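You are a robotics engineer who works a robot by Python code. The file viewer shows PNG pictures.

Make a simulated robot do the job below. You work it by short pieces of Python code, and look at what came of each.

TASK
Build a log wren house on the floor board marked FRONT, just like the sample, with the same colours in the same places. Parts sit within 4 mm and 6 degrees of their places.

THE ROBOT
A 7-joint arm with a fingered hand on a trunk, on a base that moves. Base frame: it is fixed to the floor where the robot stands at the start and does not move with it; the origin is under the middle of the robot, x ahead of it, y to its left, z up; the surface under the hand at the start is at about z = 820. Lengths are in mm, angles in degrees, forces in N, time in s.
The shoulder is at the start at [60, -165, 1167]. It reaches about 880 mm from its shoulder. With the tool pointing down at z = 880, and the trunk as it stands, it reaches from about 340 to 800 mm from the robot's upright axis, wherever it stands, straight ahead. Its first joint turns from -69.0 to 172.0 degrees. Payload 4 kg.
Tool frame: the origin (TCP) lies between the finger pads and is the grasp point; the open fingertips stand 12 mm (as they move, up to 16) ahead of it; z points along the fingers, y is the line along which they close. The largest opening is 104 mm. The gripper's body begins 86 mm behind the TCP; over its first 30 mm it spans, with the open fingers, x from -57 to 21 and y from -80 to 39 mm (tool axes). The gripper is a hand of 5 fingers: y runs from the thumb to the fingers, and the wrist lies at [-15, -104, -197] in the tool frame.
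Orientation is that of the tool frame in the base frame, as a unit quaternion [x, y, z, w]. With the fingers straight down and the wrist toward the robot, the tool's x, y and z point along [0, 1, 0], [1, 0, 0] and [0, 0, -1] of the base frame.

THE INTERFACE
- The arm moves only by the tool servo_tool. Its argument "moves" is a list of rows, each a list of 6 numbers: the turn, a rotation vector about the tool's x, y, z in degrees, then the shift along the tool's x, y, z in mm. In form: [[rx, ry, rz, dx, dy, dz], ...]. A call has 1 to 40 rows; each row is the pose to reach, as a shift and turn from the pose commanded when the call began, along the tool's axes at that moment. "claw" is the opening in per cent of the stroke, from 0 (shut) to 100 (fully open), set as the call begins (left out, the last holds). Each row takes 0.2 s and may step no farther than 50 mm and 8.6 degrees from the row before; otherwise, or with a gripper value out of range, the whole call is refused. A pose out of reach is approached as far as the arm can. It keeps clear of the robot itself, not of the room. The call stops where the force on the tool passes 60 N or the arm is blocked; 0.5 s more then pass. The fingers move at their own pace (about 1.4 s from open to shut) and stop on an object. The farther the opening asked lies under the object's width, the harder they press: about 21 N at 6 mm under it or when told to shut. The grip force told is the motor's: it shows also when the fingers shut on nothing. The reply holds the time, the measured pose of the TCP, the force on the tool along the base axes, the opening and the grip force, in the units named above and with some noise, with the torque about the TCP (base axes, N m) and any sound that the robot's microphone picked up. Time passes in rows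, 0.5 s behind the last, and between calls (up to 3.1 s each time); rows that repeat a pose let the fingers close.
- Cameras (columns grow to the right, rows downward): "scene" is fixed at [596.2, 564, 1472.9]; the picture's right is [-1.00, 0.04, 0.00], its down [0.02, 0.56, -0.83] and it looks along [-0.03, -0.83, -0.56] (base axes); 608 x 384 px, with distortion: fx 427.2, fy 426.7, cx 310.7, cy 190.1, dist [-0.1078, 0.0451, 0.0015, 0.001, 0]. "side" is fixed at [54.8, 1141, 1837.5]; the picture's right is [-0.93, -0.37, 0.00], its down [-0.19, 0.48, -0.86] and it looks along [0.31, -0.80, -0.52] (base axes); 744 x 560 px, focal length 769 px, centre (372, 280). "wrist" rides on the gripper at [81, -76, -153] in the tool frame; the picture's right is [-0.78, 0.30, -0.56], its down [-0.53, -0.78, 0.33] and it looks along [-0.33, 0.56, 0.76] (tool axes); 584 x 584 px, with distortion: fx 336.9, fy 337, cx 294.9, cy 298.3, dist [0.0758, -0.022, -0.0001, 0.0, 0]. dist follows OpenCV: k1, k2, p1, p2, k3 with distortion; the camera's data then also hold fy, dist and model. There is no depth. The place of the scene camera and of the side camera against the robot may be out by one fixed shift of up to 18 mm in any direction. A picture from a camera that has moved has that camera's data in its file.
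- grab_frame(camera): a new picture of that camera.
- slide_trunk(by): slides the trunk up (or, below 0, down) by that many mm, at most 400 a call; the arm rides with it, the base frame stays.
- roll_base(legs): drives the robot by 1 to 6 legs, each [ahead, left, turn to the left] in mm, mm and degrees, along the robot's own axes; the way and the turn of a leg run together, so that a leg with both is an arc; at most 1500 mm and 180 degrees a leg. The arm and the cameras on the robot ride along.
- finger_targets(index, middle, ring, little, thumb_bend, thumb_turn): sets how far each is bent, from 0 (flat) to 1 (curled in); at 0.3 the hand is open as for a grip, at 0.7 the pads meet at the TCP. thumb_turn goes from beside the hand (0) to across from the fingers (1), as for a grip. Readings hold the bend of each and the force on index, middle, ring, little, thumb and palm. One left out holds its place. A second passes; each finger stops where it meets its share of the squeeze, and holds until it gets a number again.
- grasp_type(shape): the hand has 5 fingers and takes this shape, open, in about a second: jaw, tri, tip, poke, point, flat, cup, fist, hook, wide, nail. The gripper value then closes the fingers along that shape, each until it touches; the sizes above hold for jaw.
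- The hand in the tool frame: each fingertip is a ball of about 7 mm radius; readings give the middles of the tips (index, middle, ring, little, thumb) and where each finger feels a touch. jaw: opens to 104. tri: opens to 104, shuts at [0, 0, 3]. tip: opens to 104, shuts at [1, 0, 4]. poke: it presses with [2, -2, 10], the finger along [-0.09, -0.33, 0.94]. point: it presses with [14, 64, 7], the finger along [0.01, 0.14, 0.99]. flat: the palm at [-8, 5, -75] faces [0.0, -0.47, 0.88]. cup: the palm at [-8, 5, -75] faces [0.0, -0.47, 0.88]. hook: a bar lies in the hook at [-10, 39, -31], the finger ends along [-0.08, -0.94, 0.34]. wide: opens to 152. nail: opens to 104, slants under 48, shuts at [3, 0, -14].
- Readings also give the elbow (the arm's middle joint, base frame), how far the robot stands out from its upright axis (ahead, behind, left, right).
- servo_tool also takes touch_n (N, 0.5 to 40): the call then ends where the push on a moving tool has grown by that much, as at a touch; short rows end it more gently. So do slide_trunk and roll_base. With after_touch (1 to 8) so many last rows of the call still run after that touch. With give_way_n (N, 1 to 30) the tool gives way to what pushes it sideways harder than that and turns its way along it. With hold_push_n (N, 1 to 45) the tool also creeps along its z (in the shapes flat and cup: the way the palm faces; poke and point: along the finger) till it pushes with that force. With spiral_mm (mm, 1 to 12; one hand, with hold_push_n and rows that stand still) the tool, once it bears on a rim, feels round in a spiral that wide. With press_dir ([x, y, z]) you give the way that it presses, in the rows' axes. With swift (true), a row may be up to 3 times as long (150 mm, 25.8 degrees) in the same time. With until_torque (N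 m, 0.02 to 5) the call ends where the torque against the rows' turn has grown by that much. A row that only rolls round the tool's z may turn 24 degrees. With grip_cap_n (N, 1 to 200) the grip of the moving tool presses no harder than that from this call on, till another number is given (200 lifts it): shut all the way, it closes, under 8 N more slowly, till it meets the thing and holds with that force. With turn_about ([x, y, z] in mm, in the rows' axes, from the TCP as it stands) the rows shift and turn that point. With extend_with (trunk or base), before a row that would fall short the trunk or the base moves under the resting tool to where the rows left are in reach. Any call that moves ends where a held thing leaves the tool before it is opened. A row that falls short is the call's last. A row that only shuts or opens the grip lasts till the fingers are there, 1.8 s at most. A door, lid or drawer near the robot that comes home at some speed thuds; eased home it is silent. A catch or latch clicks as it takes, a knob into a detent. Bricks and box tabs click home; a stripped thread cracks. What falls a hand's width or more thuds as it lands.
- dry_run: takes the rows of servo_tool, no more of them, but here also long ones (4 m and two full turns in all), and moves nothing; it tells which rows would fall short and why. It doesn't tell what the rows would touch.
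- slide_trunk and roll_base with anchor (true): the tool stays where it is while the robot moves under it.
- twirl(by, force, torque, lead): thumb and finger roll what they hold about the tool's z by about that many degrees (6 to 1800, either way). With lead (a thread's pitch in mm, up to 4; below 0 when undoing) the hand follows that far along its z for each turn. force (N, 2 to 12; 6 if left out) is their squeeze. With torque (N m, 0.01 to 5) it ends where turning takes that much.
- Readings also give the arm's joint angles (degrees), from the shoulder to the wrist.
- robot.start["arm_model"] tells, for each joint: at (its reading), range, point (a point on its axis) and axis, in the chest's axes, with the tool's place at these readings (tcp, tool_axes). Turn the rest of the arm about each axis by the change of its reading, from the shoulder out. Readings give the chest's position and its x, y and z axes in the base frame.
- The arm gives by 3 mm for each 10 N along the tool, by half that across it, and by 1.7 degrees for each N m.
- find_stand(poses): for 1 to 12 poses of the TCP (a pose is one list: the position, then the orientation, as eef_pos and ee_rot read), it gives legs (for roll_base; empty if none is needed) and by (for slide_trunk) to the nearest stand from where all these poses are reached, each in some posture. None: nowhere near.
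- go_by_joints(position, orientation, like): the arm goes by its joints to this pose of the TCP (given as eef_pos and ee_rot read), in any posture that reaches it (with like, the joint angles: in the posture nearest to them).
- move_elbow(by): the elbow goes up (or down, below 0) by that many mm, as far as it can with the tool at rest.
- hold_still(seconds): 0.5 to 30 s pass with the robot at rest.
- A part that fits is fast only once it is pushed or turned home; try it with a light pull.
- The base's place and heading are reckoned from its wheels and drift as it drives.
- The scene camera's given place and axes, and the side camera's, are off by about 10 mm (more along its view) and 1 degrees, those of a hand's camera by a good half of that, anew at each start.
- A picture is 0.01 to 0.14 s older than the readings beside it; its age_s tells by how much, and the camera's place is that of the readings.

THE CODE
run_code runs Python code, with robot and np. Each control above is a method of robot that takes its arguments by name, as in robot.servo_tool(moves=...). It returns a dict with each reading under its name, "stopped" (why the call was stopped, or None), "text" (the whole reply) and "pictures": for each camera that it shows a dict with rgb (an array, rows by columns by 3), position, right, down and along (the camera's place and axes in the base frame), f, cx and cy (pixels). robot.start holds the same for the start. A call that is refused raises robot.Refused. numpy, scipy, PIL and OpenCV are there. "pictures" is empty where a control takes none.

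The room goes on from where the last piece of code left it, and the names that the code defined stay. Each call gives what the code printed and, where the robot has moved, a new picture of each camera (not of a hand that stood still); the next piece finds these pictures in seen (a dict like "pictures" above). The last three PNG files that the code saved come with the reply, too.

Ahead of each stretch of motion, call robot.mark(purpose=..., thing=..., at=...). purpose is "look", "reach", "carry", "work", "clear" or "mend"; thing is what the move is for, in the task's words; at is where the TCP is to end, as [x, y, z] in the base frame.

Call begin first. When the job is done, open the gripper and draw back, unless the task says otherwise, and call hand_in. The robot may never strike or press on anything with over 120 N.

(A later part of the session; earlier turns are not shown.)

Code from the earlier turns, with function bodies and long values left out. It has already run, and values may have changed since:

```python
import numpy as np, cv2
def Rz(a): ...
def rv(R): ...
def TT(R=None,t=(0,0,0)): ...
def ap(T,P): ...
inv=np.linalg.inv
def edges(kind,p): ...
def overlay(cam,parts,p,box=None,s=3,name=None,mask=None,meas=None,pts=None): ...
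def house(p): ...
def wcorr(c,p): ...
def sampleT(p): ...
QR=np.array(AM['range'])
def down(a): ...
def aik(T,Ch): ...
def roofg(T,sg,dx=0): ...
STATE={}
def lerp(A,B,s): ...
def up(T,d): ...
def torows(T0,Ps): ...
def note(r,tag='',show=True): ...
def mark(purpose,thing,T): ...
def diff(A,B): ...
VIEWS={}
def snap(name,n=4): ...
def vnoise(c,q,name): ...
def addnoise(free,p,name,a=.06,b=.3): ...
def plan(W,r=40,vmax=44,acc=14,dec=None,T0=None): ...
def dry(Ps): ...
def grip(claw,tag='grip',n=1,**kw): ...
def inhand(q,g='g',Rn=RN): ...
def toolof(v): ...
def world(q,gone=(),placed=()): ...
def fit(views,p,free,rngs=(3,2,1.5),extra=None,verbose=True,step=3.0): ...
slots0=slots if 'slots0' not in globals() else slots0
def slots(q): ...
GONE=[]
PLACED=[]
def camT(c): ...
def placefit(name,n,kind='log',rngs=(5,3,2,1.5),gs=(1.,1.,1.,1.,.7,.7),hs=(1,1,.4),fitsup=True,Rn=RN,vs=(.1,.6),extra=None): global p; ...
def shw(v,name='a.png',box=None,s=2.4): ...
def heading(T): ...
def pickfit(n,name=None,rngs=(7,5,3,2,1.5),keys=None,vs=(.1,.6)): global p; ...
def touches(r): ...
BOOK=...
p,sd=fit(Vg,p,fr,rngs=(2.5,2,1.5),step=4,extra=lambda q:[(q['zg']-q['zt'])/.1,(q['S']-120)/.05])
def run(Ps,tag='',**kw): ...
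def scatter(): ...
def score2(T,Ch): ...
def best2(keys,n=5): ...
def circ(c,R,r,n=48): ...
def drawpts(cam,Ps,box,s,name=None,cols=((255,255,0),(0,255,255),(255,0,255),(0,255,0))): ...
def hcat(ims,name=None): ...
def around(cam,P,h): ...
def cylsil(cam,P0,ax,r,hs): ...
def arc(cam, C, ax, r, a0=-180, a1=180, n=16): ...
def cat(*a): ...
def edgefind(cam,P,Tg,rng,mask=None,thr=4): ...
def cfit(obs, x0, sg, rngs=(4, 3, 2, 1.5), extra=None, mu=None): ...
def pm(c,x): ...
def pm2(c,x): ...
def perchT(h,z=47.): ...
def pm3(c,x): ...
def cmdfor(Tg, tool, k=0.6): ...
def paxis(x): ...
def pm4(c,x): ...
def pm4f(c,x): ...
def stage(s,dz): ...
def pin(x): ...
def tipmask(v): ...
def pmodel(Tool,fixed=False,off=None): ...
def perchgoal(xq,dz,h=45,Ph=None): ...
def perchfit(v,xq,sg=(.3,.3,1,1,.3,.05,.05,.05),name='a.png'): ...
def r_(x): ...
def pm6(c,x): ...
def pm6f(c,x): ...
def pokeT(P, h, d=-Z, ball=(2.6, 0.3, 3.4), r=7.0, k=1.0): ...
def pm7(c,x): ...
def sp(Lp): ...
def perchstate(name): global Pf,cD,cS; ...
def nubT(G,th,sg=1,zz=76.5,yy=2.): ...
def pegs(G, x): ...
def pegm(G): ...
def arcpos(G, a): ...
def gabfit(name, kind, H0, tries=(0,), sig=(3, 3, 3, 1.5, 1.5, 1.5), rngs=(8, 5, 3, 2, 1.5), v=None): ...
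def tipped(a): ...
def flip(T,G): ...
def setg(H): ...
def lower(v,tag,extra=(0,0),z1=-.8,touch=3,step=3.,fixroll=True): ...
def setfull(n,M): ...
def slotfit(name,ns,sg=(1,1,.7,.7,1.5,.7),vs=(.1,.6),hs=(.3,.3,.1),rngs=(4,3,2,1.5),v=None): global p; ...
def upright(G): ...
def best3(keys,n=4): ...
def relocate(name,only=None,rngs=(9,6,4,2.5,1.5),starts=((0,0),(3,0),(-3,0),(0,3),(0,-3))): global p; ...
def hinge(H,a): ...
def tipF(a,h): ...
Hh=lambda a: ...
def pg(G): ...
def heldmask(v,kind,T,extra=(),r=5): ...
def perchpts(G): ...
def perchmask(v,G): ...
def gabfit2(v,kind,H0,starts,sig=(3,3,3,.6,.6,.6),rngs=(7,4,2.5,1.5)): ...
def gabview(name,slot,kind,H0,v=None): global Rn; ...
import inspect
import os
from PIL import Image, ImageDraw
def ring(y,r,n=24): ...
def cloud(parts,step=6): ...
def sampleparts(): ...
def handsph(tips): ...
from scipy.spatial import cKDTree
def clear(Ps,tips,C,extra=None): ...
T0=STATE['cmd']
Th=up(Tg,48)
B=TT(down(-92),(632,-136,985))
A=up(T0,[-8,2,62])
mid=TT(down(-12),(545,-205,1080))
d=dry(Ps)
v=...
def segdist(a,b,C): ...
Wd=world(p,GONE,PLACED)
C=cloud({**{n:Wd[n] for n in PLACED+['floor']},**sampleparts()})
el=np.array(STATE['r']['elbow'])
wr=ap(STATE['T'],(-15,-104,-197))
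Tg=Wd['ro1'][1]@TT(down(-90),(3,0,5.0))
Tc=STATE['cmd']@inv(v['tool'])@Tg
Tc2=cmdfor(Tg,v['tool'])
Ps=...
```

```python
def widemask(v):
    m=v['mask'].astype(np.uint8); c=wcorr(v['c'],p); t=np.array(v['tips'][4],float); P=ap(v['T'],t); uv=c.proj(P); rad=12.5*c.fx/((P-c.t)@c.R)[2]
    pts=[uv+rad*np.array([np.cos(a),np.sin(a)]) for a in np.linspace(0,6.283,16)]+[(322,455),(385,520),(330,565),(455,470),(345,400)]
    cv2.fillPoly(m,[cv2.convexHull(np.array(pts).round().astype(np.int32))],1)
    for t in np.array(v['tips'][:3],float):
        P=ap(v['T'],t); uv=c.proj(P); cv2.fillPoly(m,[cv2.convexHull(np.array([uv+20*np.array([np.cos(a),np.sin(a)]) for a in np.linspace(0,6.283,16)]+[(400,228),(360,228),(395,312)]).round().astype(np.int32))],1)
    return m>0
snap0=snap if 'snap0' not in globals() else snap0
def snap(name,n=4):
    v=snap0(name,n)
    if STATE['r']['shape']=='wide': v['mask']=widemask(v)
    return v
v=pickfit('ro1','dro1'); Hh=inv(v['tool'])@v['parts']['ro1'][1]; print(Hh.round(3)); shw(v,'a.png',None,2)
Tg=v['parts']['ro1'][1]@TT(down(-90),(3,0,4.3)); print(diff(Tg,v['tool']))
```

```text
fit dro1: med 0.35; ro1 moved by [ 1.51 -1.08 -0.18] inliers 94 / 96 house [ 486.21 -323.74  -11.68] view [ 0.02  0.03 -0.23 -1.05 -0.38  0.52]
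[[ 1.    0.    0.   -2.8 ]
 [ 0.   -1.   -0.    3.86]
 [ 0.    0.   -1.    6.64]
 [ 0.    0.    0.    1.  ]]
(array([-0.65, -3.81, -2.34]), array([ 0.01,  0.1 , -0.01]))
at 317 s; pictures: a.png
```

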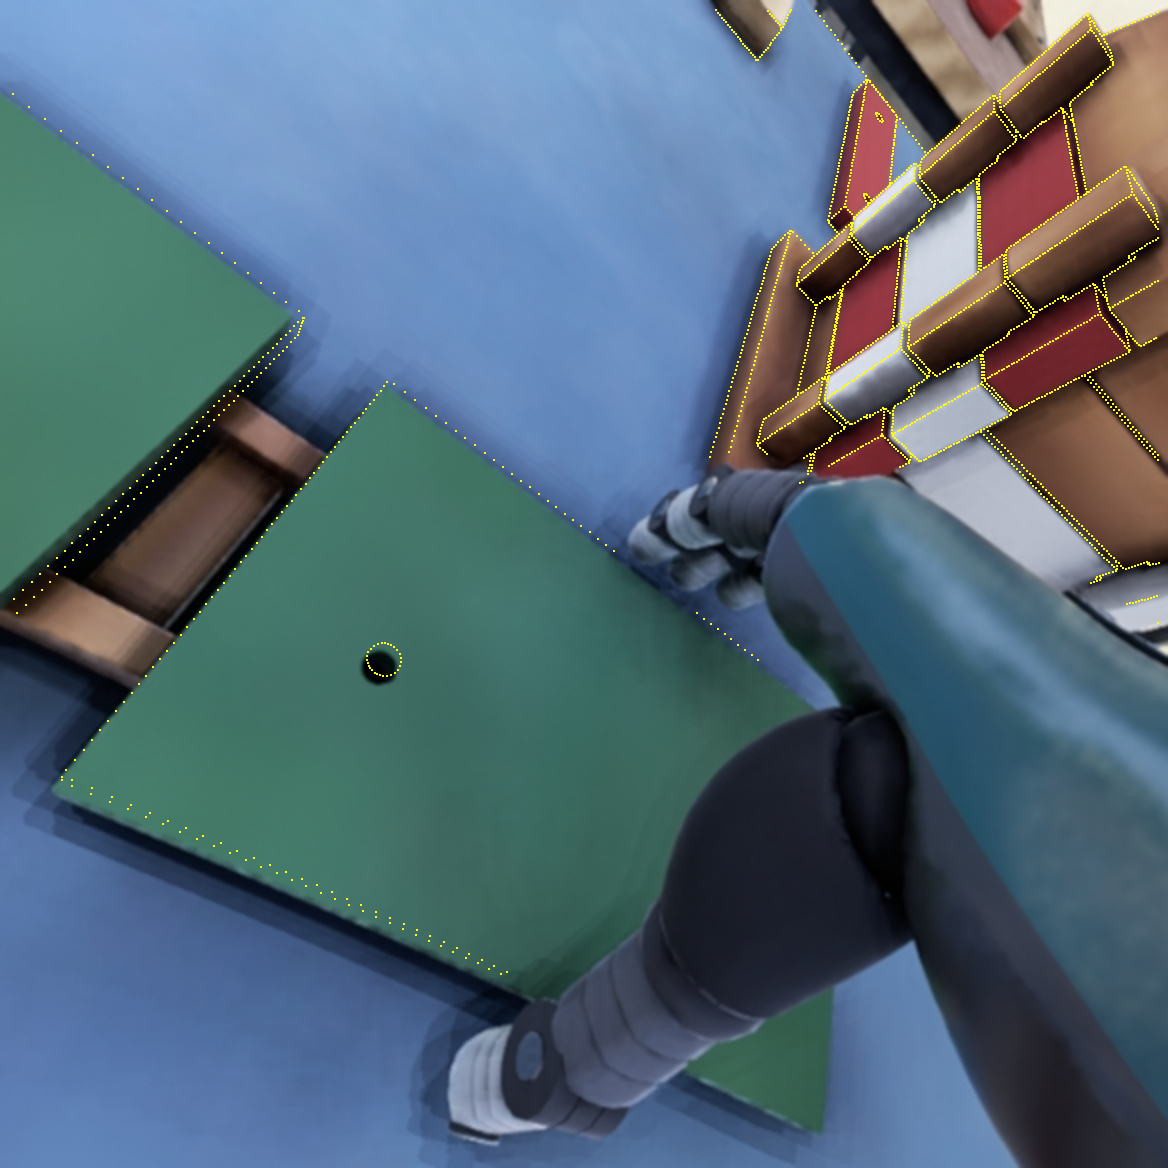

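```python
def multifit(names,free,rngs=(6,4,3,2,1.5),vs=(.15,.8),q0=None,only=None):
    q=dict(q0 or p); fr=dict(free); V=[]
    for nm in names:
        vv=VIEWS[nm]; addnoise(fr,q,nm,*vs); c0=wcorr(vv['c'],q)
        V.append(dict(cam=(lambda q,c0=c0,nm=nm:vnoise(c0,q,nm)),parts=lambda q:world(q,GONE,PLACED),mask=vv['mask'],only=only))
    q,sd=fit(V,q,fr,rngs=rngs,verbose=False,step=2.5)
    print('med',round(sd['med'],2),sd['inl'],sd['n'],{k:(round(q[k],2),round(sd[k],2)) for k in free})
    for nm in names: print(nm,np.array([q[f'{nm}_{j}'] for j in range(6)]))
    return q,V
VIEWS['hro1']['mask']=VIEWS['hro1']['mask']|(cv2.fillPoly(np.zeros((584,584),np.uint8),[np.array([(215,584),(250,505),(330,450),(390,520),(290,584)],np.int32)],1)>0)
fr={k:(None,3) for k in['ro1x','ro1y','ro1a','ro2x','ro2y','zr']}; fr.update(hx=(None,.3),hy=(None,.3),rW=(None,1),rh=(None,1))
q,V=multifit(['hro1','dro1'],fr)
overlay(V[1]['cam'](q),world(q,GONE,PLACED),q,None,2,'a.png',mask=v['mask'])
```

```text
med 0.34 2067 2743 {'ro1x': (np.float64(641.79), np.float64(0.29)), 'ro1y': (np.float64(-130.36), np.float64(0.37)), 'ro1a': (np.float64(-12.75), np.float64(0.08)), 'ro2x': (np.float64(851.64), np.float64(0.29)), 'ro2y': (np.float64(-177.71), np.float64(0.43)), 'zr': (np.float64(833.41), np.float64(0.61)), 'hx': (np.float64(486.18), np.float64(0.19)), 'hy': (np.float64(-323.58), np.float64(0.25)), 'rW': (np.float64(112.15), np.float64(0.41)), 'rh': (np.float64(10.99), np.float64(0.29))}
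hro1 [-0.12  0.01 -0.15 -0.79  0.19 -0.24]
dro1 [ 0.06  0.06 -0.16 -1.92 -0.86  0.59]
at 317 s; pictures: a.png
```

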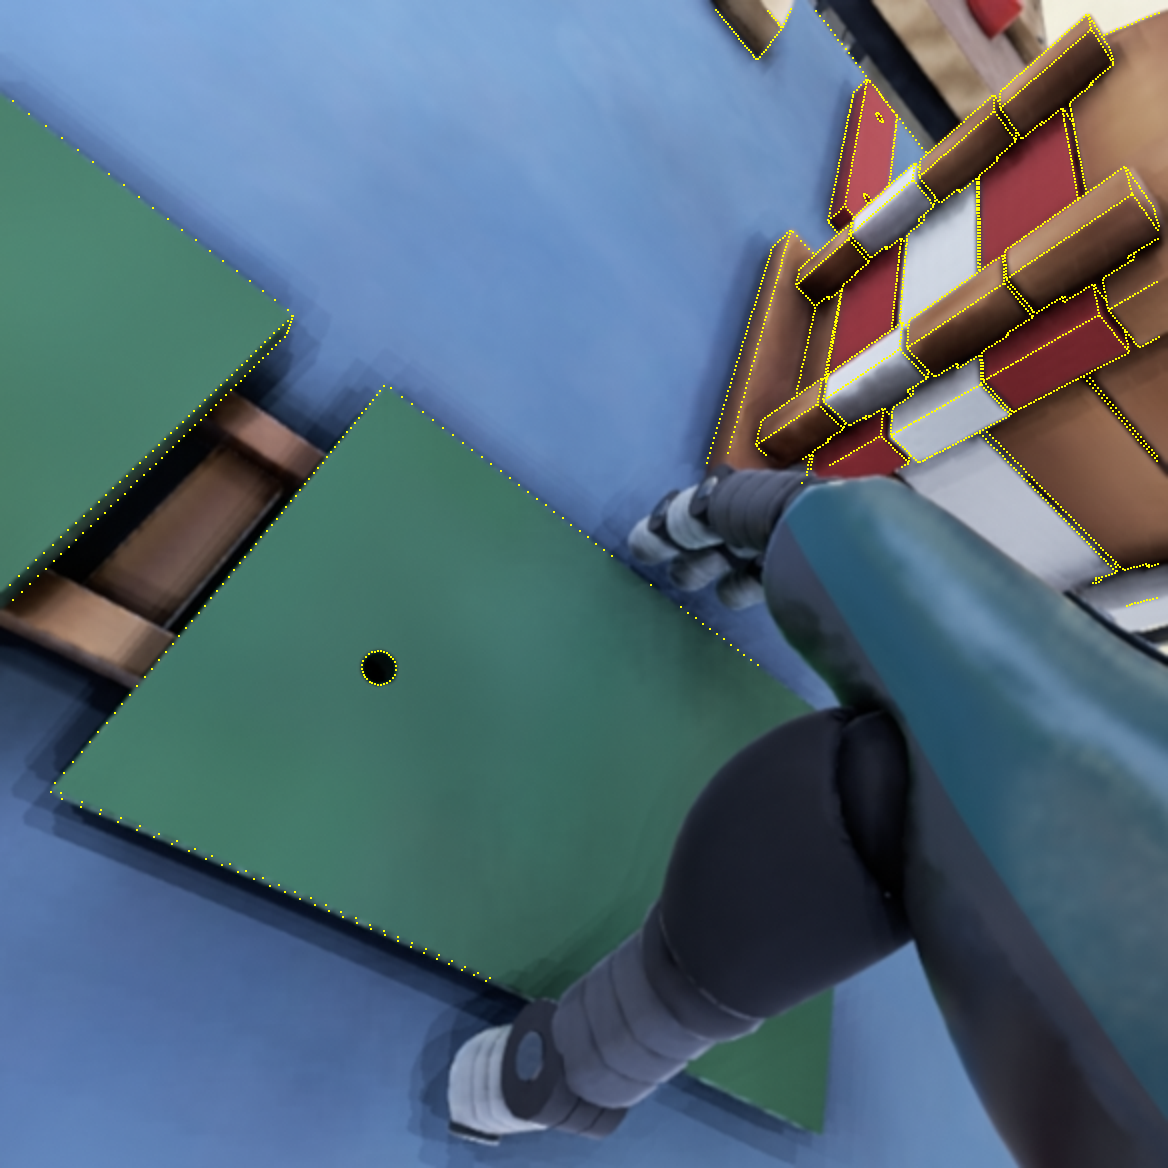

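```python
q['rW']=112.; q['rh']=10.9; p=q
def viewtool(nm):
    vv=VIEWS[nm]; c0=wcorr(vv['c'],p); X=inv(camT(c0))@toolof(vv); cam=vnoise(c0,p,nm); vv.update(cam=cam,tool=camT(cam)@X,parts=world(p,GONE,PLACED)); return vv
v=viewtool('dro1'); Tb=v['parts']['ro1'][1]; print((inv(v['tool'])@Tb)[:3,3])
Tg=Tb@TT(down(-90),(3,0,4.3)); print(diff(Tg,v['tool']))
G=STATE['cmd']@inv(v['tool'])@Tg
r=run([G,G],'close ro1',claw=0,grip_cap_n=11); print(r['fingertips'],r['finger_gap'],r['bend'],touches(r))
if r['finger_force']<5:
    r=grip(0,'close',1); print(r['fingertips'],r['finger_gap'],r['bend'],touches(r))
```

```text
[-2.81  1.61  6.39]
(array([-0.16, -1.61, -2.1 ]), array([-0.04,  0.07,  0.  ]))
[close ro1] t=318.2 pos=[645.9, -132.4, 836.8] F=[-0.2, -0.1, 0.2] gap=110.4 grip=0.1 ff=[0.6, 0.7, 0.4, 0.0, 1.3, 0.1] q=[76, 16, -110, 51, 70, -92, 144] stop=None
     ['touch: [[5.0, 53.0, -3.0], [-10.4, 52.9, 3.1], [-26.6, 53.1, 0.1], -, [-0.1, -58.9, -3.0]]', "joints allow a turn about the tool's z of: [30.0, -130.0]"]
     meas-cmd [ 1.23  1.75 -2.13] [0.05 0.16 0.54]
[[6.2, 61.4, 2.7], [-11.3, 60.3, 2.5], [-27.1, 59.4, -0.6], [-44.2, 57.3, -19.5], [-0.1, -66.1, -1.3]] 110.4 [0.3, 0.3, 0.3, 0.31, 0.16, 0.97] [[5.0, 53.0, -3.0], [-10.4, 52.9, 3.1], [-26.6, 53.1, 0.1], None, [-0.1, -58.9, -3.0]]
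[close] t=318.9 pos=[645.4, -131.8, 837.8] F=[-0.6, 0.9, 2.7] gap=109.0 grip=11.0 ff=[6.8, 3.2, 1.7, 0.0, 12.6, 0.0] q=[76, 16, -110, 52, 71, -92, 144] stop=None
     ['mean force: [0.13, 0.43, 1.22]', 'touch: [[5.6, 54.7, -2.9], [-11.4, 54.7, 4.0], [-28.3, 55.3, -0.7], -, [1.1, -57.6, -2.3]]', "joints allow a turn about the tool's z of: [30.0, -130.0]"]
     meas-cmd [ 0.73  2.35 -1.13] [0.15 0.03 0.54]
[[5.8, 60.1, 1.8], [-10.5, 59.7, 3.3], [-27.6, 60.2, -0.1], [-43.0, 52.7, -16.8], [-0.4, -62.6, 0.1]] 109.0 [0.29, 0.3, 0.3, 0.35, 0.38, 0.97] [[5.6, 54.7, -2.9], [-11.4, 54.7, 4.0], [-28.3, 55.3, -0.7], None, [1.1, -57.6, -2.3]]
at 319 s; pictures: scene, wrist, side
```

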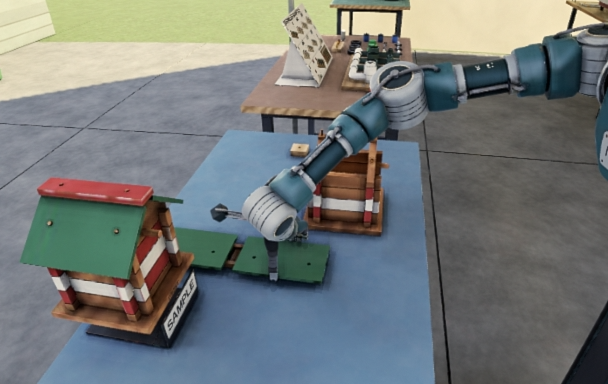

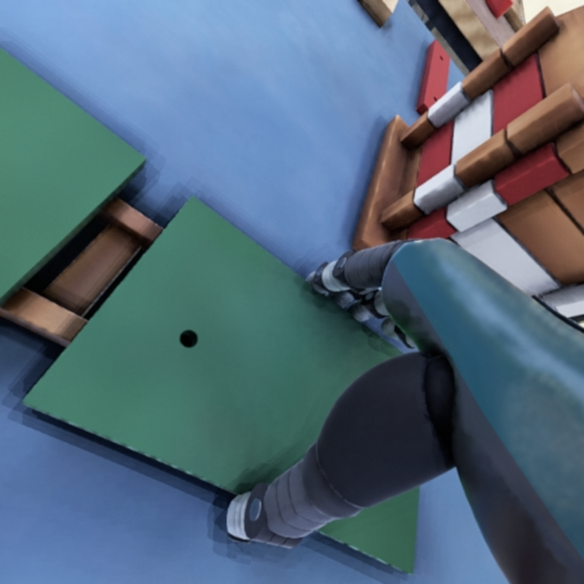

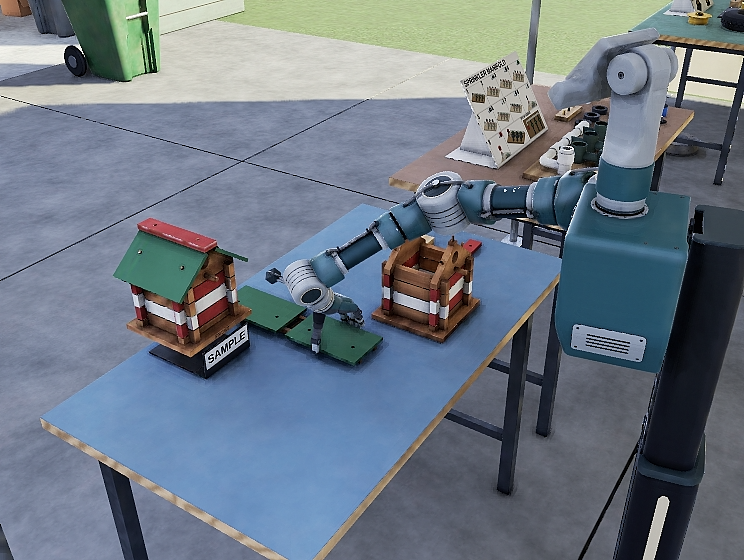

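```python
v=pickfit('ro1','gro1',rngs=(5,4,3,2,1.5)); H=inv(v['tool'])@v['parts']['ro1'][1]; print(H.round(3)); shw(v,'a.png',None,2)
def rooftarget(q,n):
    S=slots(q); T=slots0(q)[n][1].copy(); sy=1 if n=='RL' else -1; B=[]; 
    for g in('GF','GB'):
        pg_=pegs(S[g][1],[44.4,11,3,14.3,3])
        b,d,l,r=pg_[2] if n=='CAP' else max(pg_[:2],key=lambda e:sy*e[0][1]); B.append((b,d))
    m=[b+d*6 for b,d in B]; ex=m[1]-m[0]; sp=np.linalg.norm(ex); ex/=sp; ex*=np.sign(ex@T[:3,0]); ez=B[0][1]+B[1][1]; ez-=ex*(ez@ex); ez/=np.linalg.norm(ez)
    R=np.c_[ex,np.cross(ez,ex),ez]; c=(m[0]+m[1])/2-6*ez
    return TT(R,c)@TT(None,(0,0 if n=='CAP' else -q['rh'],0)),sp
Tt,sp=rooftarget(p,'RL'); print(sp,diff(Tt,slots0(p)['RL'][1]))
def boardsph(H,kind='roof'):
    L,W,t=(95,56,8) if kind=='roof' else (95,18,12)
    P=[(x,y,t/2) for x in np.linspace(-L+4,L-4,24) for y in np.linspace(-W+4,W-4,14 if kind=='roof' else 5)]
    return np.c_[ap(H,P),np.full(len(P),t/2+1.5)]
Wd=world(p,GONE,PLACED); C=cloud({**{n:Wd[n] for n in PLACED+['floor','ro2']},**sampleparts()})
Tw=house(p)@Tt; Tf=Tw@inv(H); nrm=Tw[:3,2]; T0=STATE['cmd']
A=up(T0,70); M1=TT(down(-70),(630,-140,1000)); M2=TT(lerp(TT(down(20)),Tf,.35)[:3,:3],(570,-175,1075)); Ap=up(Tf,nrm*75); Th=up(Tf,nrm*24)
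Ps=plan([A,M1,M2,Ap,Th],r=50,vmax=40,acc=10,dec=8); print(len(Ps)); print(dry(Ps)); print(clear(Ps,STATE['r']['fingertips'],C,boardsph(H))); print([round(heading(T)) for T in Ps]); print(Th.round(2))
```

```text
fit gro1: med 0.34; ro1 moved by [0.25 0.87 0.  ] inliers 114 / 130 house [ 486.43 -323.55  -11.72] view [-0.04  0.06 -0.13 -0.72  0.56  0.38]
[[ 1.    0.    0.   -3.39]
 [ 0.   -1.   -0.   -0.93]
 [ 0.    0.   -1.    5.29]
 [ 0.    0.    0.    1.  ]]
118.95355787676046 (array([ 0.25, -0.74,  0.32]), array([-0.13, -0.38, -0.25]))
33
would fall short: row 31, 32, 33 (row 31: joint 6, 7 at its end (1 is at the shoulder); short by 9.0 mm and 160.0 degrees; another posture of the arm reaches the last pose; with extend_with the robot looks for a place from which the rows are in reach)
fingertips at the last pose, as now bent (base frame): [[503.0, -207.0, 967.0], [519.0, -211.0, 965.0], [536.0, -212.0, 969.0], [552.0, -210.0, 986.0], [489.0, -301.0, 1045.0]]
[23 28 42 57 61 49 41 42 45 44 43 46 49 51 53 55 58 61 64 69 69 72 77 80 79 76 73 70 65 47 27 14 10]
[-103, -103, -102, -98, -91, -84, -77, -70, -63, -56, -49, -42, -35, -28, -21, -14, -7, 0, 7, 14, 21, 28, 35, 41, 47, 53, 59, 65, 71, 76, 78, 78, 78]
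[[  -0.98    0.17   -0.12  497.73]
 [   0.21    0.77   -0.61 -253.3 ]
 [  -0.01   -0.62   -0.78 1007.3 ]
 [   0.      0.      0.      1.  ]]
at 319 s; pictures: scene, wrist, side, a.png
```

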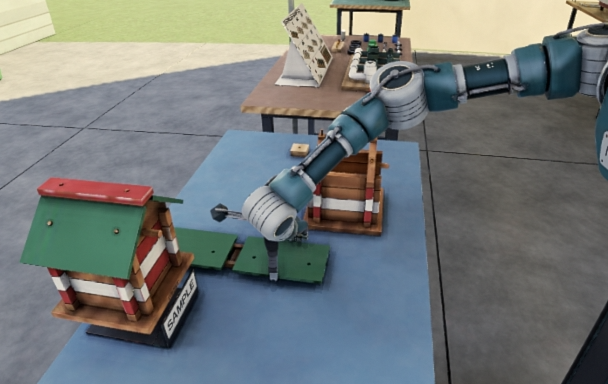

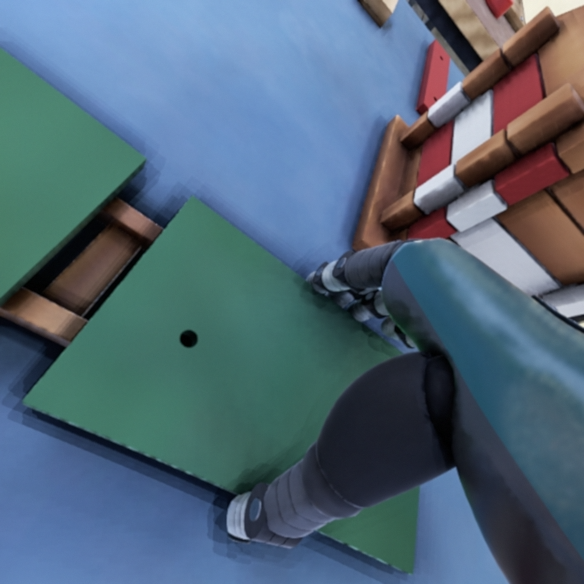

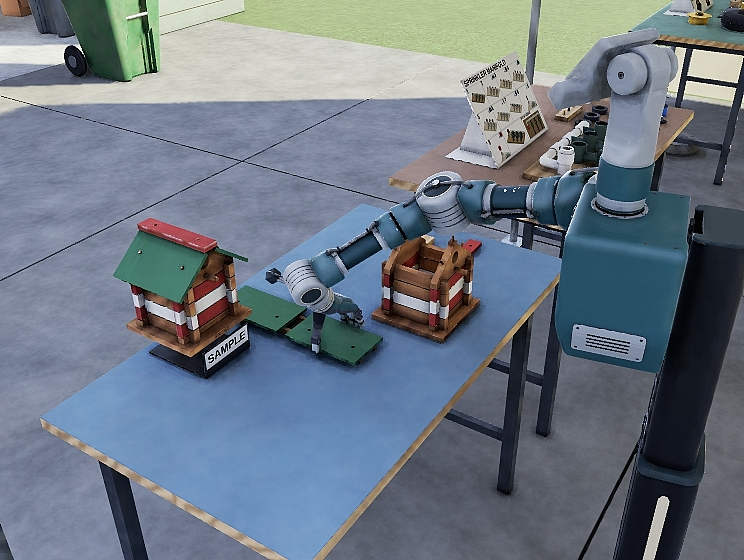

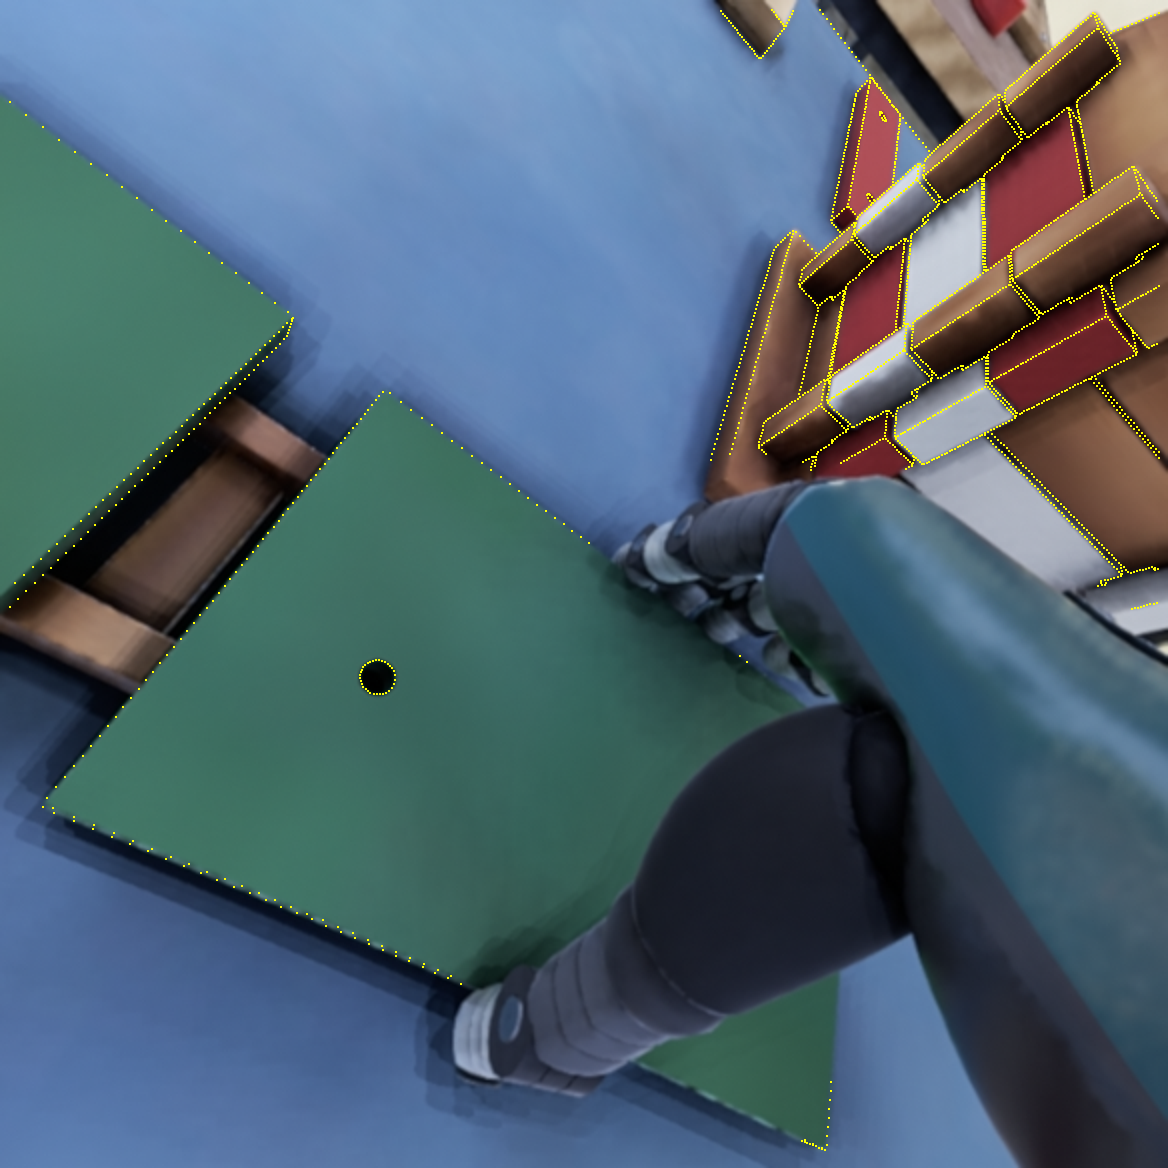

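```python
print(QR.T); r=STATE['r']; Ch=TT(np.array(r['chest axes']).T,r['chest position']); print(Ch.round(2), r['joint angles'])
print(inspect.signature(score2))
np.set_printoptions(precision=0,suppress=True)
for i in list(range(0,33,3))+[29,30,31,32]:
    m,q=score2(Ps[i],Ch)[:2]; print(i,round(m),q)
Q,el,d=aik(Th,Ch); m=np.minimum(Q-QR[:,0],QR[:,1]-Q).min(1); ok=(m>0)&(Q[:,5]<0)&(Q[:,2]<20)
for a,e,mm in list(zip(Q[ok],el[ok],m[ok]))[::2]: print(a,e,round(mm))
np.set_printoptions(precision=2,suppress=True)
```

```text
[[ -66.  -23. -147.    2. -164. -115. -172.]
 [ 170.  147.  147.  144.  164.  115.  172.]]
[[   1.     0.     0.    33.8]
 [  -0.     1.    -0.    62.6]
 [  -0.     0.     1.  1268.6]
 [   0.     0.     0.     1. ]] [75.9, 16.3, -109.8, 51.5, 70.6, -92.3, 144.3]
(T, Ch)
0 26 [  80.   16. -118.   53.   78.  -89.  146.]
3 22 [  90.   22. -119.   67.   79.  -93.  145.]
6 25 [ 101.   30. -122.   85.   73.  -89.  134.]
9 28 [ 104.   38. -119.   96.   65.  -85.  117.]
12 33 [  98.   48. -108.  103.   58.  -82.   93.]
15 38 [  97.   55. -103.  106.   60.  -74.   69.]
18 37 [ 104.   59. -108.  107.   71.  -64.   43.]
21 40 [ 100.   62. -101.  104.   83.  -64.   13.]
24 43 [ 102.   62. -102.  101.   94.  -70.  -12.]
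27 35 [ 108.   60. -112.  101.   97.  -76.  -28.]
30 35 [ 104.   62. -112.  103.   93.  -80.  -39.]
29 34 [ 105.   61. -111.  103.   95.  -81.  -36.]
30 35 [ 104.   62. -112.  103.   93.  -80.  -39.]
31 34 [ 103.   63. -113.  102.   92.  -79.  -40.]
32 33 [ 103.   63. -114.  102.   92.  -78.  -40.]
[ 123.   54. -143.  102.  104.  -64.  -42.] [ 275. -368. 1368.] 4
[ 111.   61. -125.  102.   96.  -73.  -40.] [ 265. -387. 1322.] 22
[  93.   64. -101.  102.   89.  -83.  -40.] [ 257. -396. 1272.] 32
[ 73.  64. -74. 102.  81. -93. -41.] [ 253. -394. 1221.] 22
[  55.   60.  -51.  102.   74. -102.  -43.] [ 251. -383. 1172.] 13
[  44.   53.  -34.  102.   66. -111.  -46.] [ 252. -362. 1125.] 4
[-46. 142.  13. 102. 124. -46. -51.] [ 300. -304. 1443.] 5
at 319 s; pictures: none, as the robot has not moved
```

```python
print(np.array(torows(STATE['cmd'],Ps))[28:])
def torows(T0,Ps):
    Ti=inv(T0); o=[]; prev=np.zeros(3)
    for P in Ps:
        a=rv((Ti@P)[:3,:3]); n=np.linalg.norm(a)
        if n>90:
            b=a*(1-360/n)
            if np.linalg.norm(b-prev)<np.linalg.norm(a-prev): a=b
        prev=a; o.append([round(float(v),3) for v in np.r_[a,(Ti@P)[:3,3]]])
    return o
print(np.array(torows(STATE['cmd'],Ps))[28:]); print(dry(Ps))
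```

```text
[[  -0.85  -52.88 -167.24 -109.22  109.33 -211.85]
 [  -0.92  -57.78 -169.97 -114.76  124.76 -197.67]
 [   0.94   58.77  169.34 -116.17  138.18 -182.23]
 [   0.94   58.86  169.14 -116.19  146.09 -172.39]
 [   0.94   58.86  169.14 -116.11  149.01 -168.67]]
[[  -0.85  -52.88 -167.24 -109.22  109.33 -211.85]
 [  -0.92  -57.78 -169.97 -114.76  124.76 -197.67]
 [  -0.95  -59.27 -170.75 -116.17  138.18 -182.23]
 [  -0.95  -59.46 -170.86 -116.19  146.09 -172.39]
 [  -0.95  -59.46 -170.86 -116.11  149.01 -168.67]]
every row is in reach
fingertips at the last pose, as now bent (base frame): [[503.0, -207.0, 967.0], [519.0, -211.0, 965.0], [536.0, -212.0, 969.0], [552.0, -210.0, 986.0], [489.0, -301.0, 1045.0]]
at 319 s; pictures: scene, wrist, side
```

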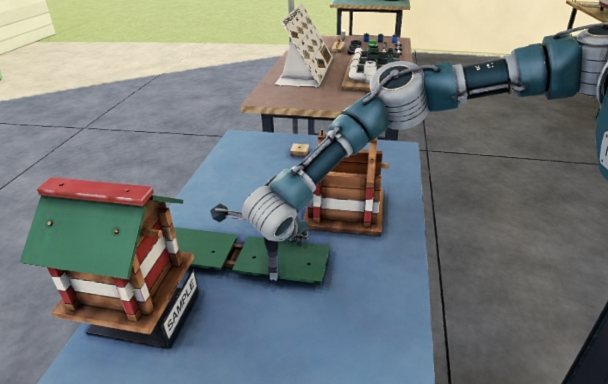

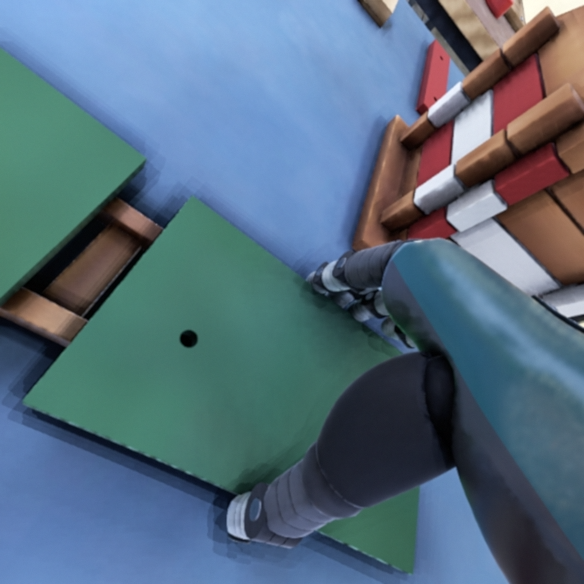

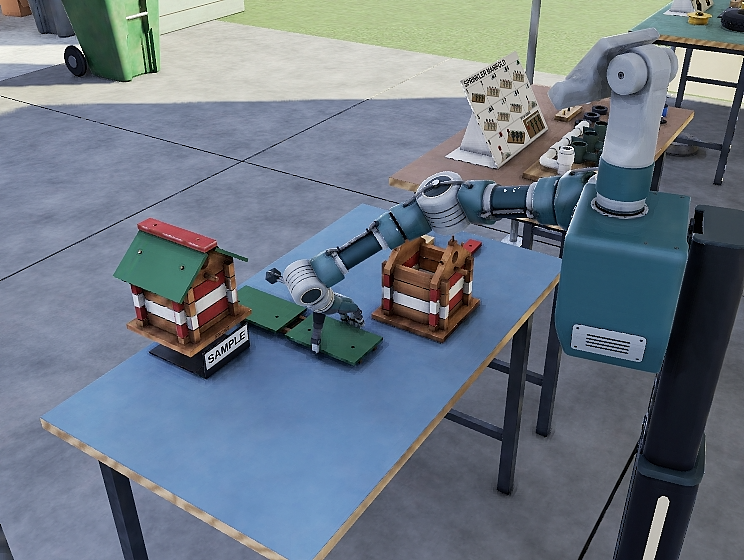

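```python
GONE.append('ro1')
def turned(T,a): return TT(Rz(a)@T[:3,:3],T[:3,3])
Ap=turned(up(Tf,nrm*80),-3); Th=turned(up(Tf,nrm*30),-1.8)
Ps=plan([A,M1,M2,Ap,Th],r=50,vmax=40,acc=10,dec=8); d=dry(Ps); print(len(Ps),d.splitlines()[0],np.linalg.norm(torows(STATE['cmd'],Ps)[-1][:3])); print(clear(Ps,STATE['r']['fingertips'],C,boardsph(H)))
if d.startswith('every row'):
    mark('carry','first roof board',Tf); r=run(Ps,'carry ro1'); print(touches(r))
    v=snap('hRL'); Rn=setg(H)
    v=placefit('hRL','RL','roof',Rn=Rn,fitsup=False,rngs=(6,4,3,2,1.5),gs=(2,3,1,1.5,1,1.5)); shw(v,'a.png',None,2)
```

```text
33 every row is in reach 179.20829350786195
[23 28 42 56 61 49 41 41 44 44 43 45 48 51 53 55 57 60 63 68 69 71 76 79 79 77 74 72 68 50 31 19 14]
[carry ro1] t=326.0 pos=[501.0, -249.0, 1010.9] F=[1.1, -0.8, -1.1] gap=108.9 grip=10.8 ff=[7.4, 4.0, 1.8, 0.2, 12.5, 0.0] q=[105, 60, -116, 102, 93, -77, -37] stop=None
     ['touch: [[6.6, 53.5, -2.0], [-10.1, 52.9, 4.0], [-26.8, 54.8, -1.2], -, [-0.6, -57.4, 0.0]]', "joints allow a turn about the tool's z of: [180.0, -150.0]"]
     meas-cmd [ 2.53  0.67 -1.12] [-0.36  0.07  0.4 ]
[[6.6, 53.5, -2.0], [-10.1, 52.9, 4.0], [-26.8, 54.8, -1.2], None, [-0.6, -57.4, 0.0]]
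 fit hRL: med 0.30 n 537 house-inl 0.71; g [-0.47 -0.22 -0.71 -3.6  -1.29  5.79] house [ 486.66 -323.58  -11.63] view [-0.04  0.14 -0.18 -1.23  0.27  0.54]
   part - target (house frame): pos [ 1.7  16.87 23.27] rot [-0.14  0.04 -1.31]
at 326 s; pictures: scene, wrist, side, a.png
```

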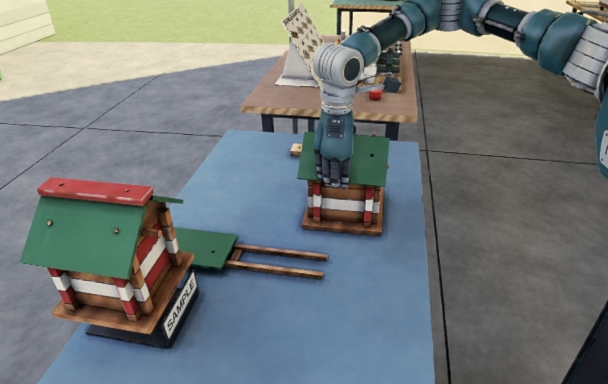

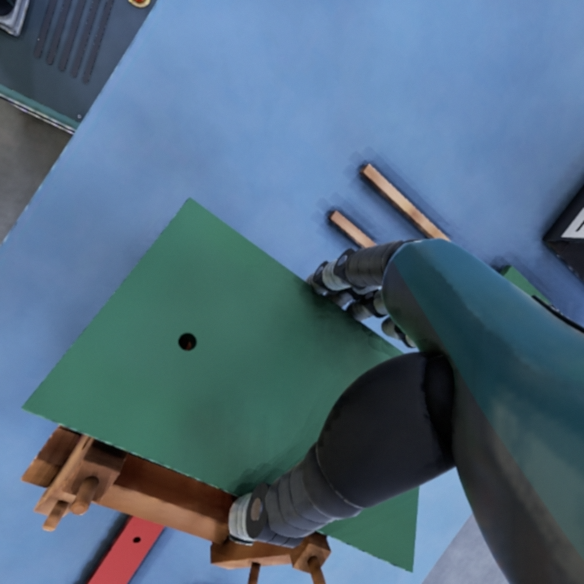

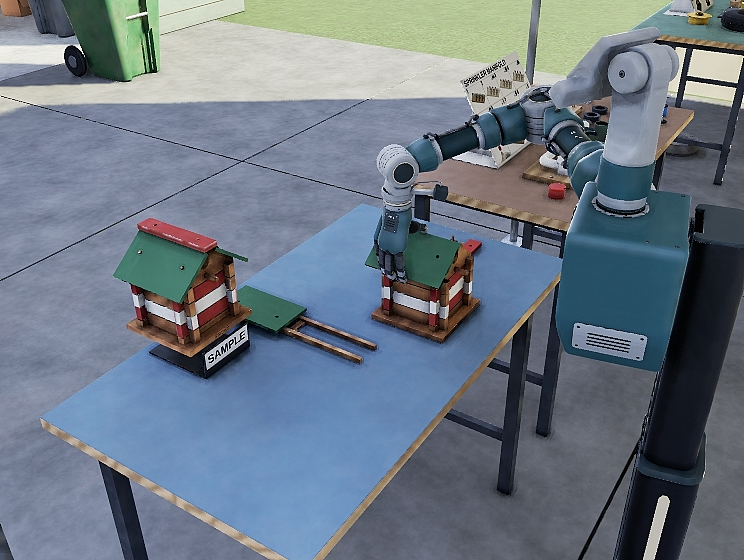

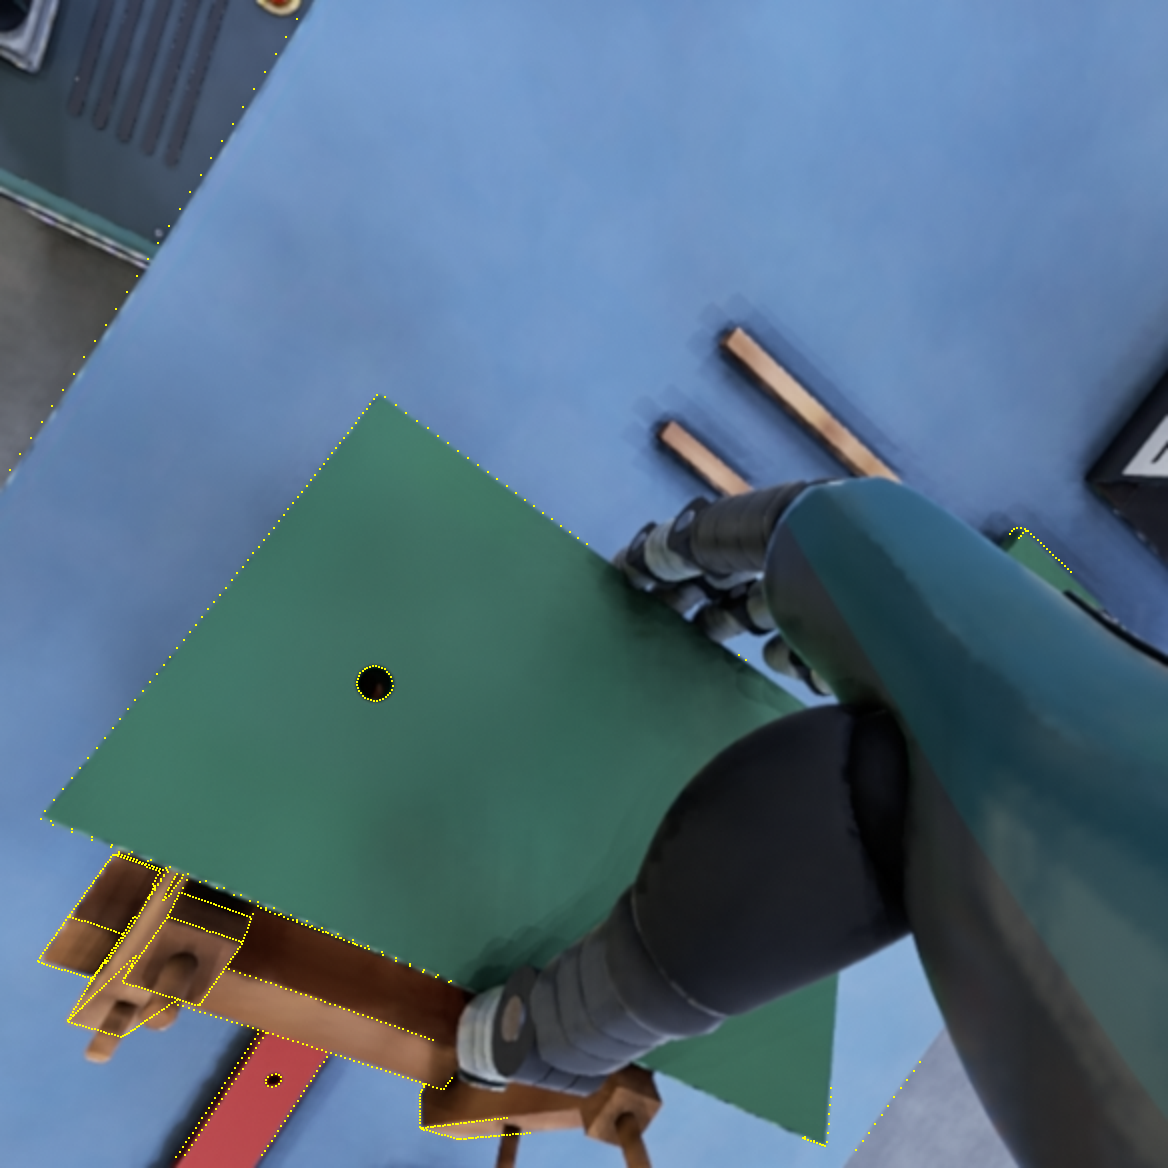

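```python
def polymask(polys,d=3):
    m=np.zeros((584,584),np.uint8)
    for P in polys: cv2.fillPoly(m,[np.array(P,np.int32)],1)
    return cv2.dilate(m,np.ones((2*d+1,2*d+1),np.uint8))>0
WM=polymask([[(229,500),(229,535),(240,545),(292,549),(330,524),(420,489),(457,466),(457,350),(400,352),(370,368),(340,398),(315,440),(262,484)],
             [(305,278),(325,258),(385,243),(415,238),(445,238),(584,335),(584,584),(494,584),(455,470),(415,352),(385,337),(345,310)]],4)
def rfit(name,n,kind,Rn,gs=(1,1.5,.7,1,.7,1),rngs=(4,3,2,1.5),gsd=(.5,.4,.3,.3,.6,.4),vs=(.12,.7),also=()):
    global p
    v=VIEWS[name]; fr={}; addnoise(fr,p,name,*vs)
    for j in range(6): fr[f'g{j}']=(None,gs[j])
    for k,s in zip('xya',(.25,.25,.08)): fr['h'+k]=(None,s)
    for g in('GF','GB')+tuple(also):
        for k,s in zip('xyzrpa',gsd): fr[f'{g}_{k}']=(None,s)
    c0=wcorr(v['c'],p); X=inv(camT(c0))@toolof(v); cam=lambda q:vnoise(c0,q,name); tool=lambda q:camT(cam(q))@X
    def parts(q):
        d=world(q,GONE,PLACED); d.pop('table',None); d['held']=(kind,tool(q)@inhand(q,'g',Rn)); return d
    only=['floor','sillF','sillB','held']+PLACED
    p,sd=fit([dict(cam=cam,parts=parts,mask=v['mask'],only=only)],p,fr,rngs=rngs,verbose=False,step=2.); BOOK[name]=(list(GONE),list(PLACED))
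    v.update(cam=cam(p),parts=parts(p),tool=tool(p)); M=inv(house(p))@v['parts']['held'][1]; Tt,sp=rooftarget(p,n)
    if kind=='cap': Tt=min([Tt,Tt@TT(Rz(180))],key=lambda A:np.linalg.norm(rv(A[:3,:3]@M[:3,:3].T)))
    v.update(M=M,Tt=Tt); E=inv(Tt)@M; hy=0 if kind=='cap' else p['rh']
    print(f' fit {name}: med {sd["med"]:.2f} inl {sd["inl"]}/{sd["n"]} g',np.array([p[f"g{j}"] for j in range(6)]),'view',np.array([p[f'{name}_{j}'] for j in range(6)]),'house',np.array([p['hx'],p['hy'],p['ha']]))
    for g in('GF','GB')+tuple(also): print('    ',g,np.array([p[f'{g}_{k}'] for k in 'xyzrpa']))
    print('     peg spacing',round(sp,2),'| part in slot axes: pos',E[:3,3],'rot',rv(E[:3,:3]),'holes',[ap(E,(s,hy,0))-[s,hy,0] for s in(-60,60)])
    return v
def pegpts(v,gs=('GF','GB')):
    P=[]
    for g in gs:
        for b,d,l,r in pegs(v['parts'][g][1],[44.4,11,3,14.3,3]):
            P+=list(cylsil(v['cam'],b,d,r,np.linspace(0,l,5))[0])+list(arc(v['cam'],b+d*l,d,r-.4,-180,180,10)[0])
    return P
def showz(v,boxes,s=6,name='a.png',gain=1.5,pts=None):
    ims=[]
    for bx in boxes:
        c=v['cam'].copy(); c.img=np.clip(255*(np.asarray(c.img,float)*gain/255).clip(0,1)**.85,0,255).astype(np.asarray(c.img).dtype)
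        overlay(c,v['parts'],p,bx,s,'t.png',mask=v['mask'],pts=pegpts(v) if pts is None else pts); ims.append(Image.open('t.png').copy())
    O=Image.new('RGB',(sum(i.width for i in ims),max(i.height for i in ims))); x=0
    for i in ims: O.paste(i,(x,0)); x+=i.width
    os.remove('t.png'); O.save(name)
VIEWS['hRL']['mask']=WM; pb=dict(p)
v=rfit('hRL','RL','roof',Rn); showz(v,[(10,400,150,560),(200,490,430,584)],5)
```

```text
fit hRL: med 0.28 inl 535/655 g [-0.51 -0.24 -0.71 -3.6  -1.29  5.79] view [-0.01  0.15 -0.11 -1.44  0.28  0.81] house [ 486.85 -323.61  -11.62]
     GF [ 0.31 -0.86  0.19 -0.21 -0.05 -0.23]
     GB [-0.48 -0.94  0.61 -0.16  0.06  0.65]
     peg spacing 118.56 | part in slot axes: pos [-1.59  0.42 29.26] rot [-0.1  -0.94 -0.77] holes [array([-1.43,  1.23, 28.25]), array([-1.46, -0.39, 30.23])]
at 326 s; pictures: a.png
```

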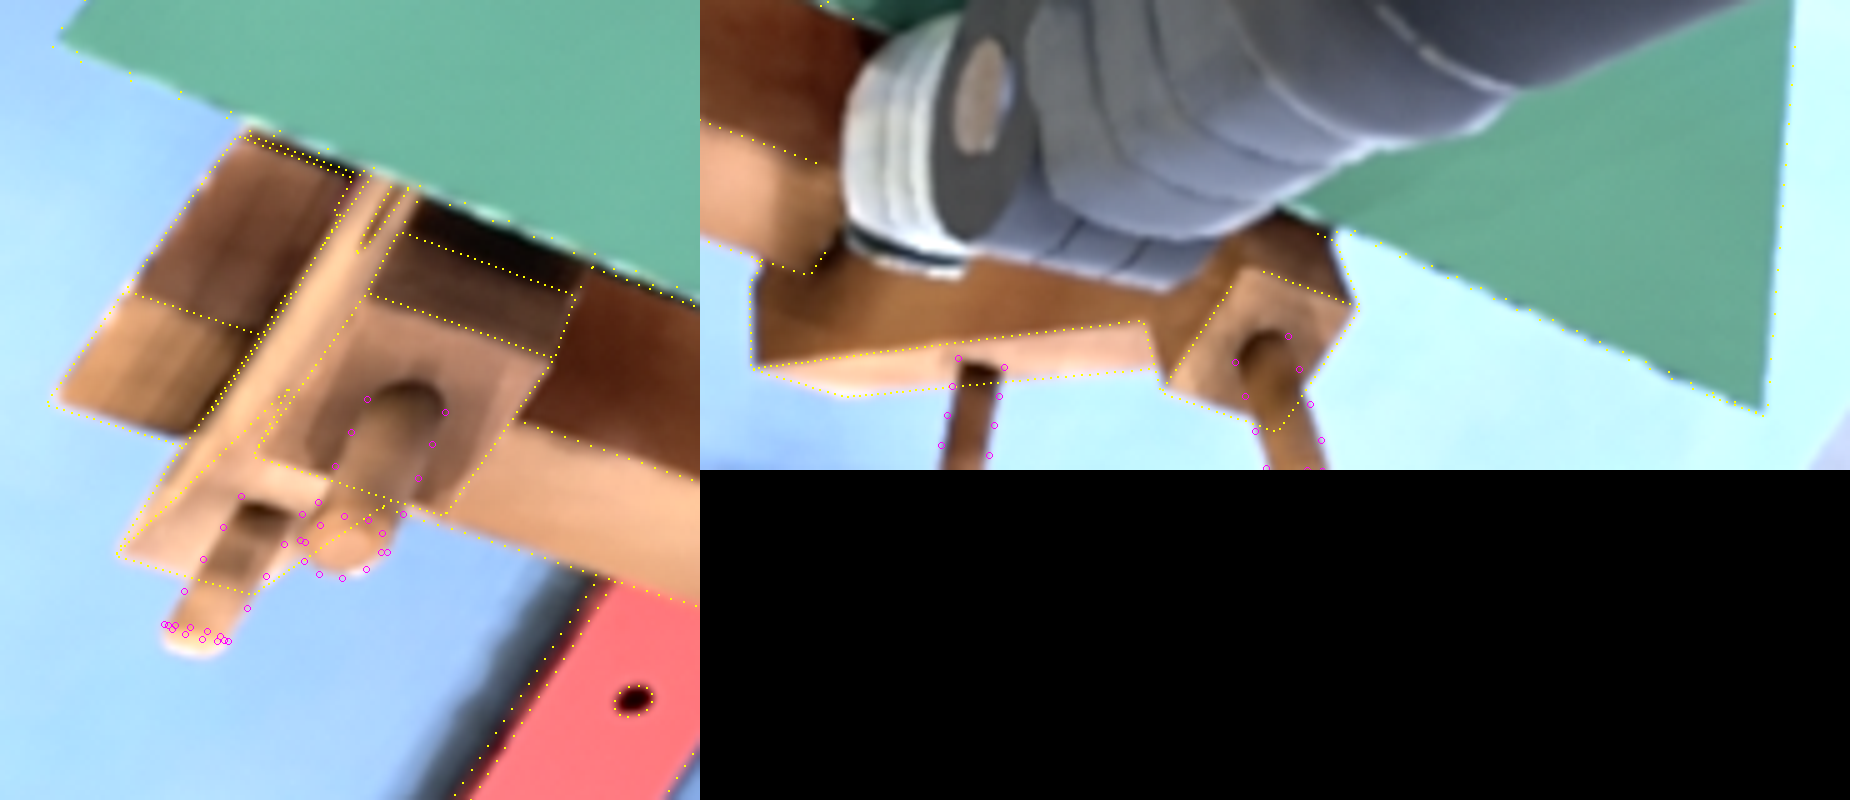

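```python
def rgoal(v,dz,off=(0,0)):
    Tw=house(p)@v['Tt']@TT(None,(off[0],off[1],dz)); Tl=v['parts']['held'][1]
    return STATE['cmd']@inv(v['tool'])@Tw@inv(Tl)@v['tool']
r=run([rgoal(v,26),rgoal(v,19.5),rgoal(v,16.5)],'near RL',touch_n=3); print(touches(r))
v=snap('aRL'); v['mask']=WM; v=rfit('aRL','RL','roof',Rn,gs=(.5,.7,.4,.5,.4,.5),gsd=(.3,.3,.2,.2,.4,.3)); showz(v,[(10,400,150,560),(200,490,430,584)],5)
```

```text
[near RL] t=327.2 pos=[497.9, -256.5, 999.7] F=[-0.2, 0.6, -1.0] gap=109.4 grip=10.8 ff=[8.3, 3.4, 1.6, 0.1, 12.8, 0.0] q=[105, 61, -118, 102, 93, -75, -39] stop=None
     ['touch: [[5.8, 53.4, -2.4], [-10.7, 54.5, 4.0], [-26.5, 54.6, -0.8], -, [1.6, -57.9, -1.2]]', "joints allow a turn about the tool's z of: [180.0, -150.0]"]
     meas-cmd [ 2.58  0.22 -1.93] [-0.01  0.38  0.17]
[[5.8, 53.4, -2.4], [-10.7, 54.5, 4.0], [-26.5, 54.6, -0.8], None, [1.6, -57.9, -1.2]]
 fit aRL: med 0.25 inl 573/719 g [-0.51 -0.01 -0.07 -3.12 -1.34  5.8 ] view [-0.04  0.08 -0.05 -0.49  0.31  0.62] house [ 486.91 -323.65  -11.61]
     GF [ 0.25 -0.94  0.2  -0.17 -0.17 -0.19]
     GB [-0.49 -0.98  0.57 -0.07 -0.14  0.81]
     peg spacing 118.44 | part in slot axes: pos [ 0.86 -0.58 16.07] rot [-0.13 -0.49 -0.55] holes [array([ 0.97, -0.  , 15.53]), array([ 0.96, -1.15, 16.56])]
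at 327 s; pictures: scene, wrist, side, a.png
```

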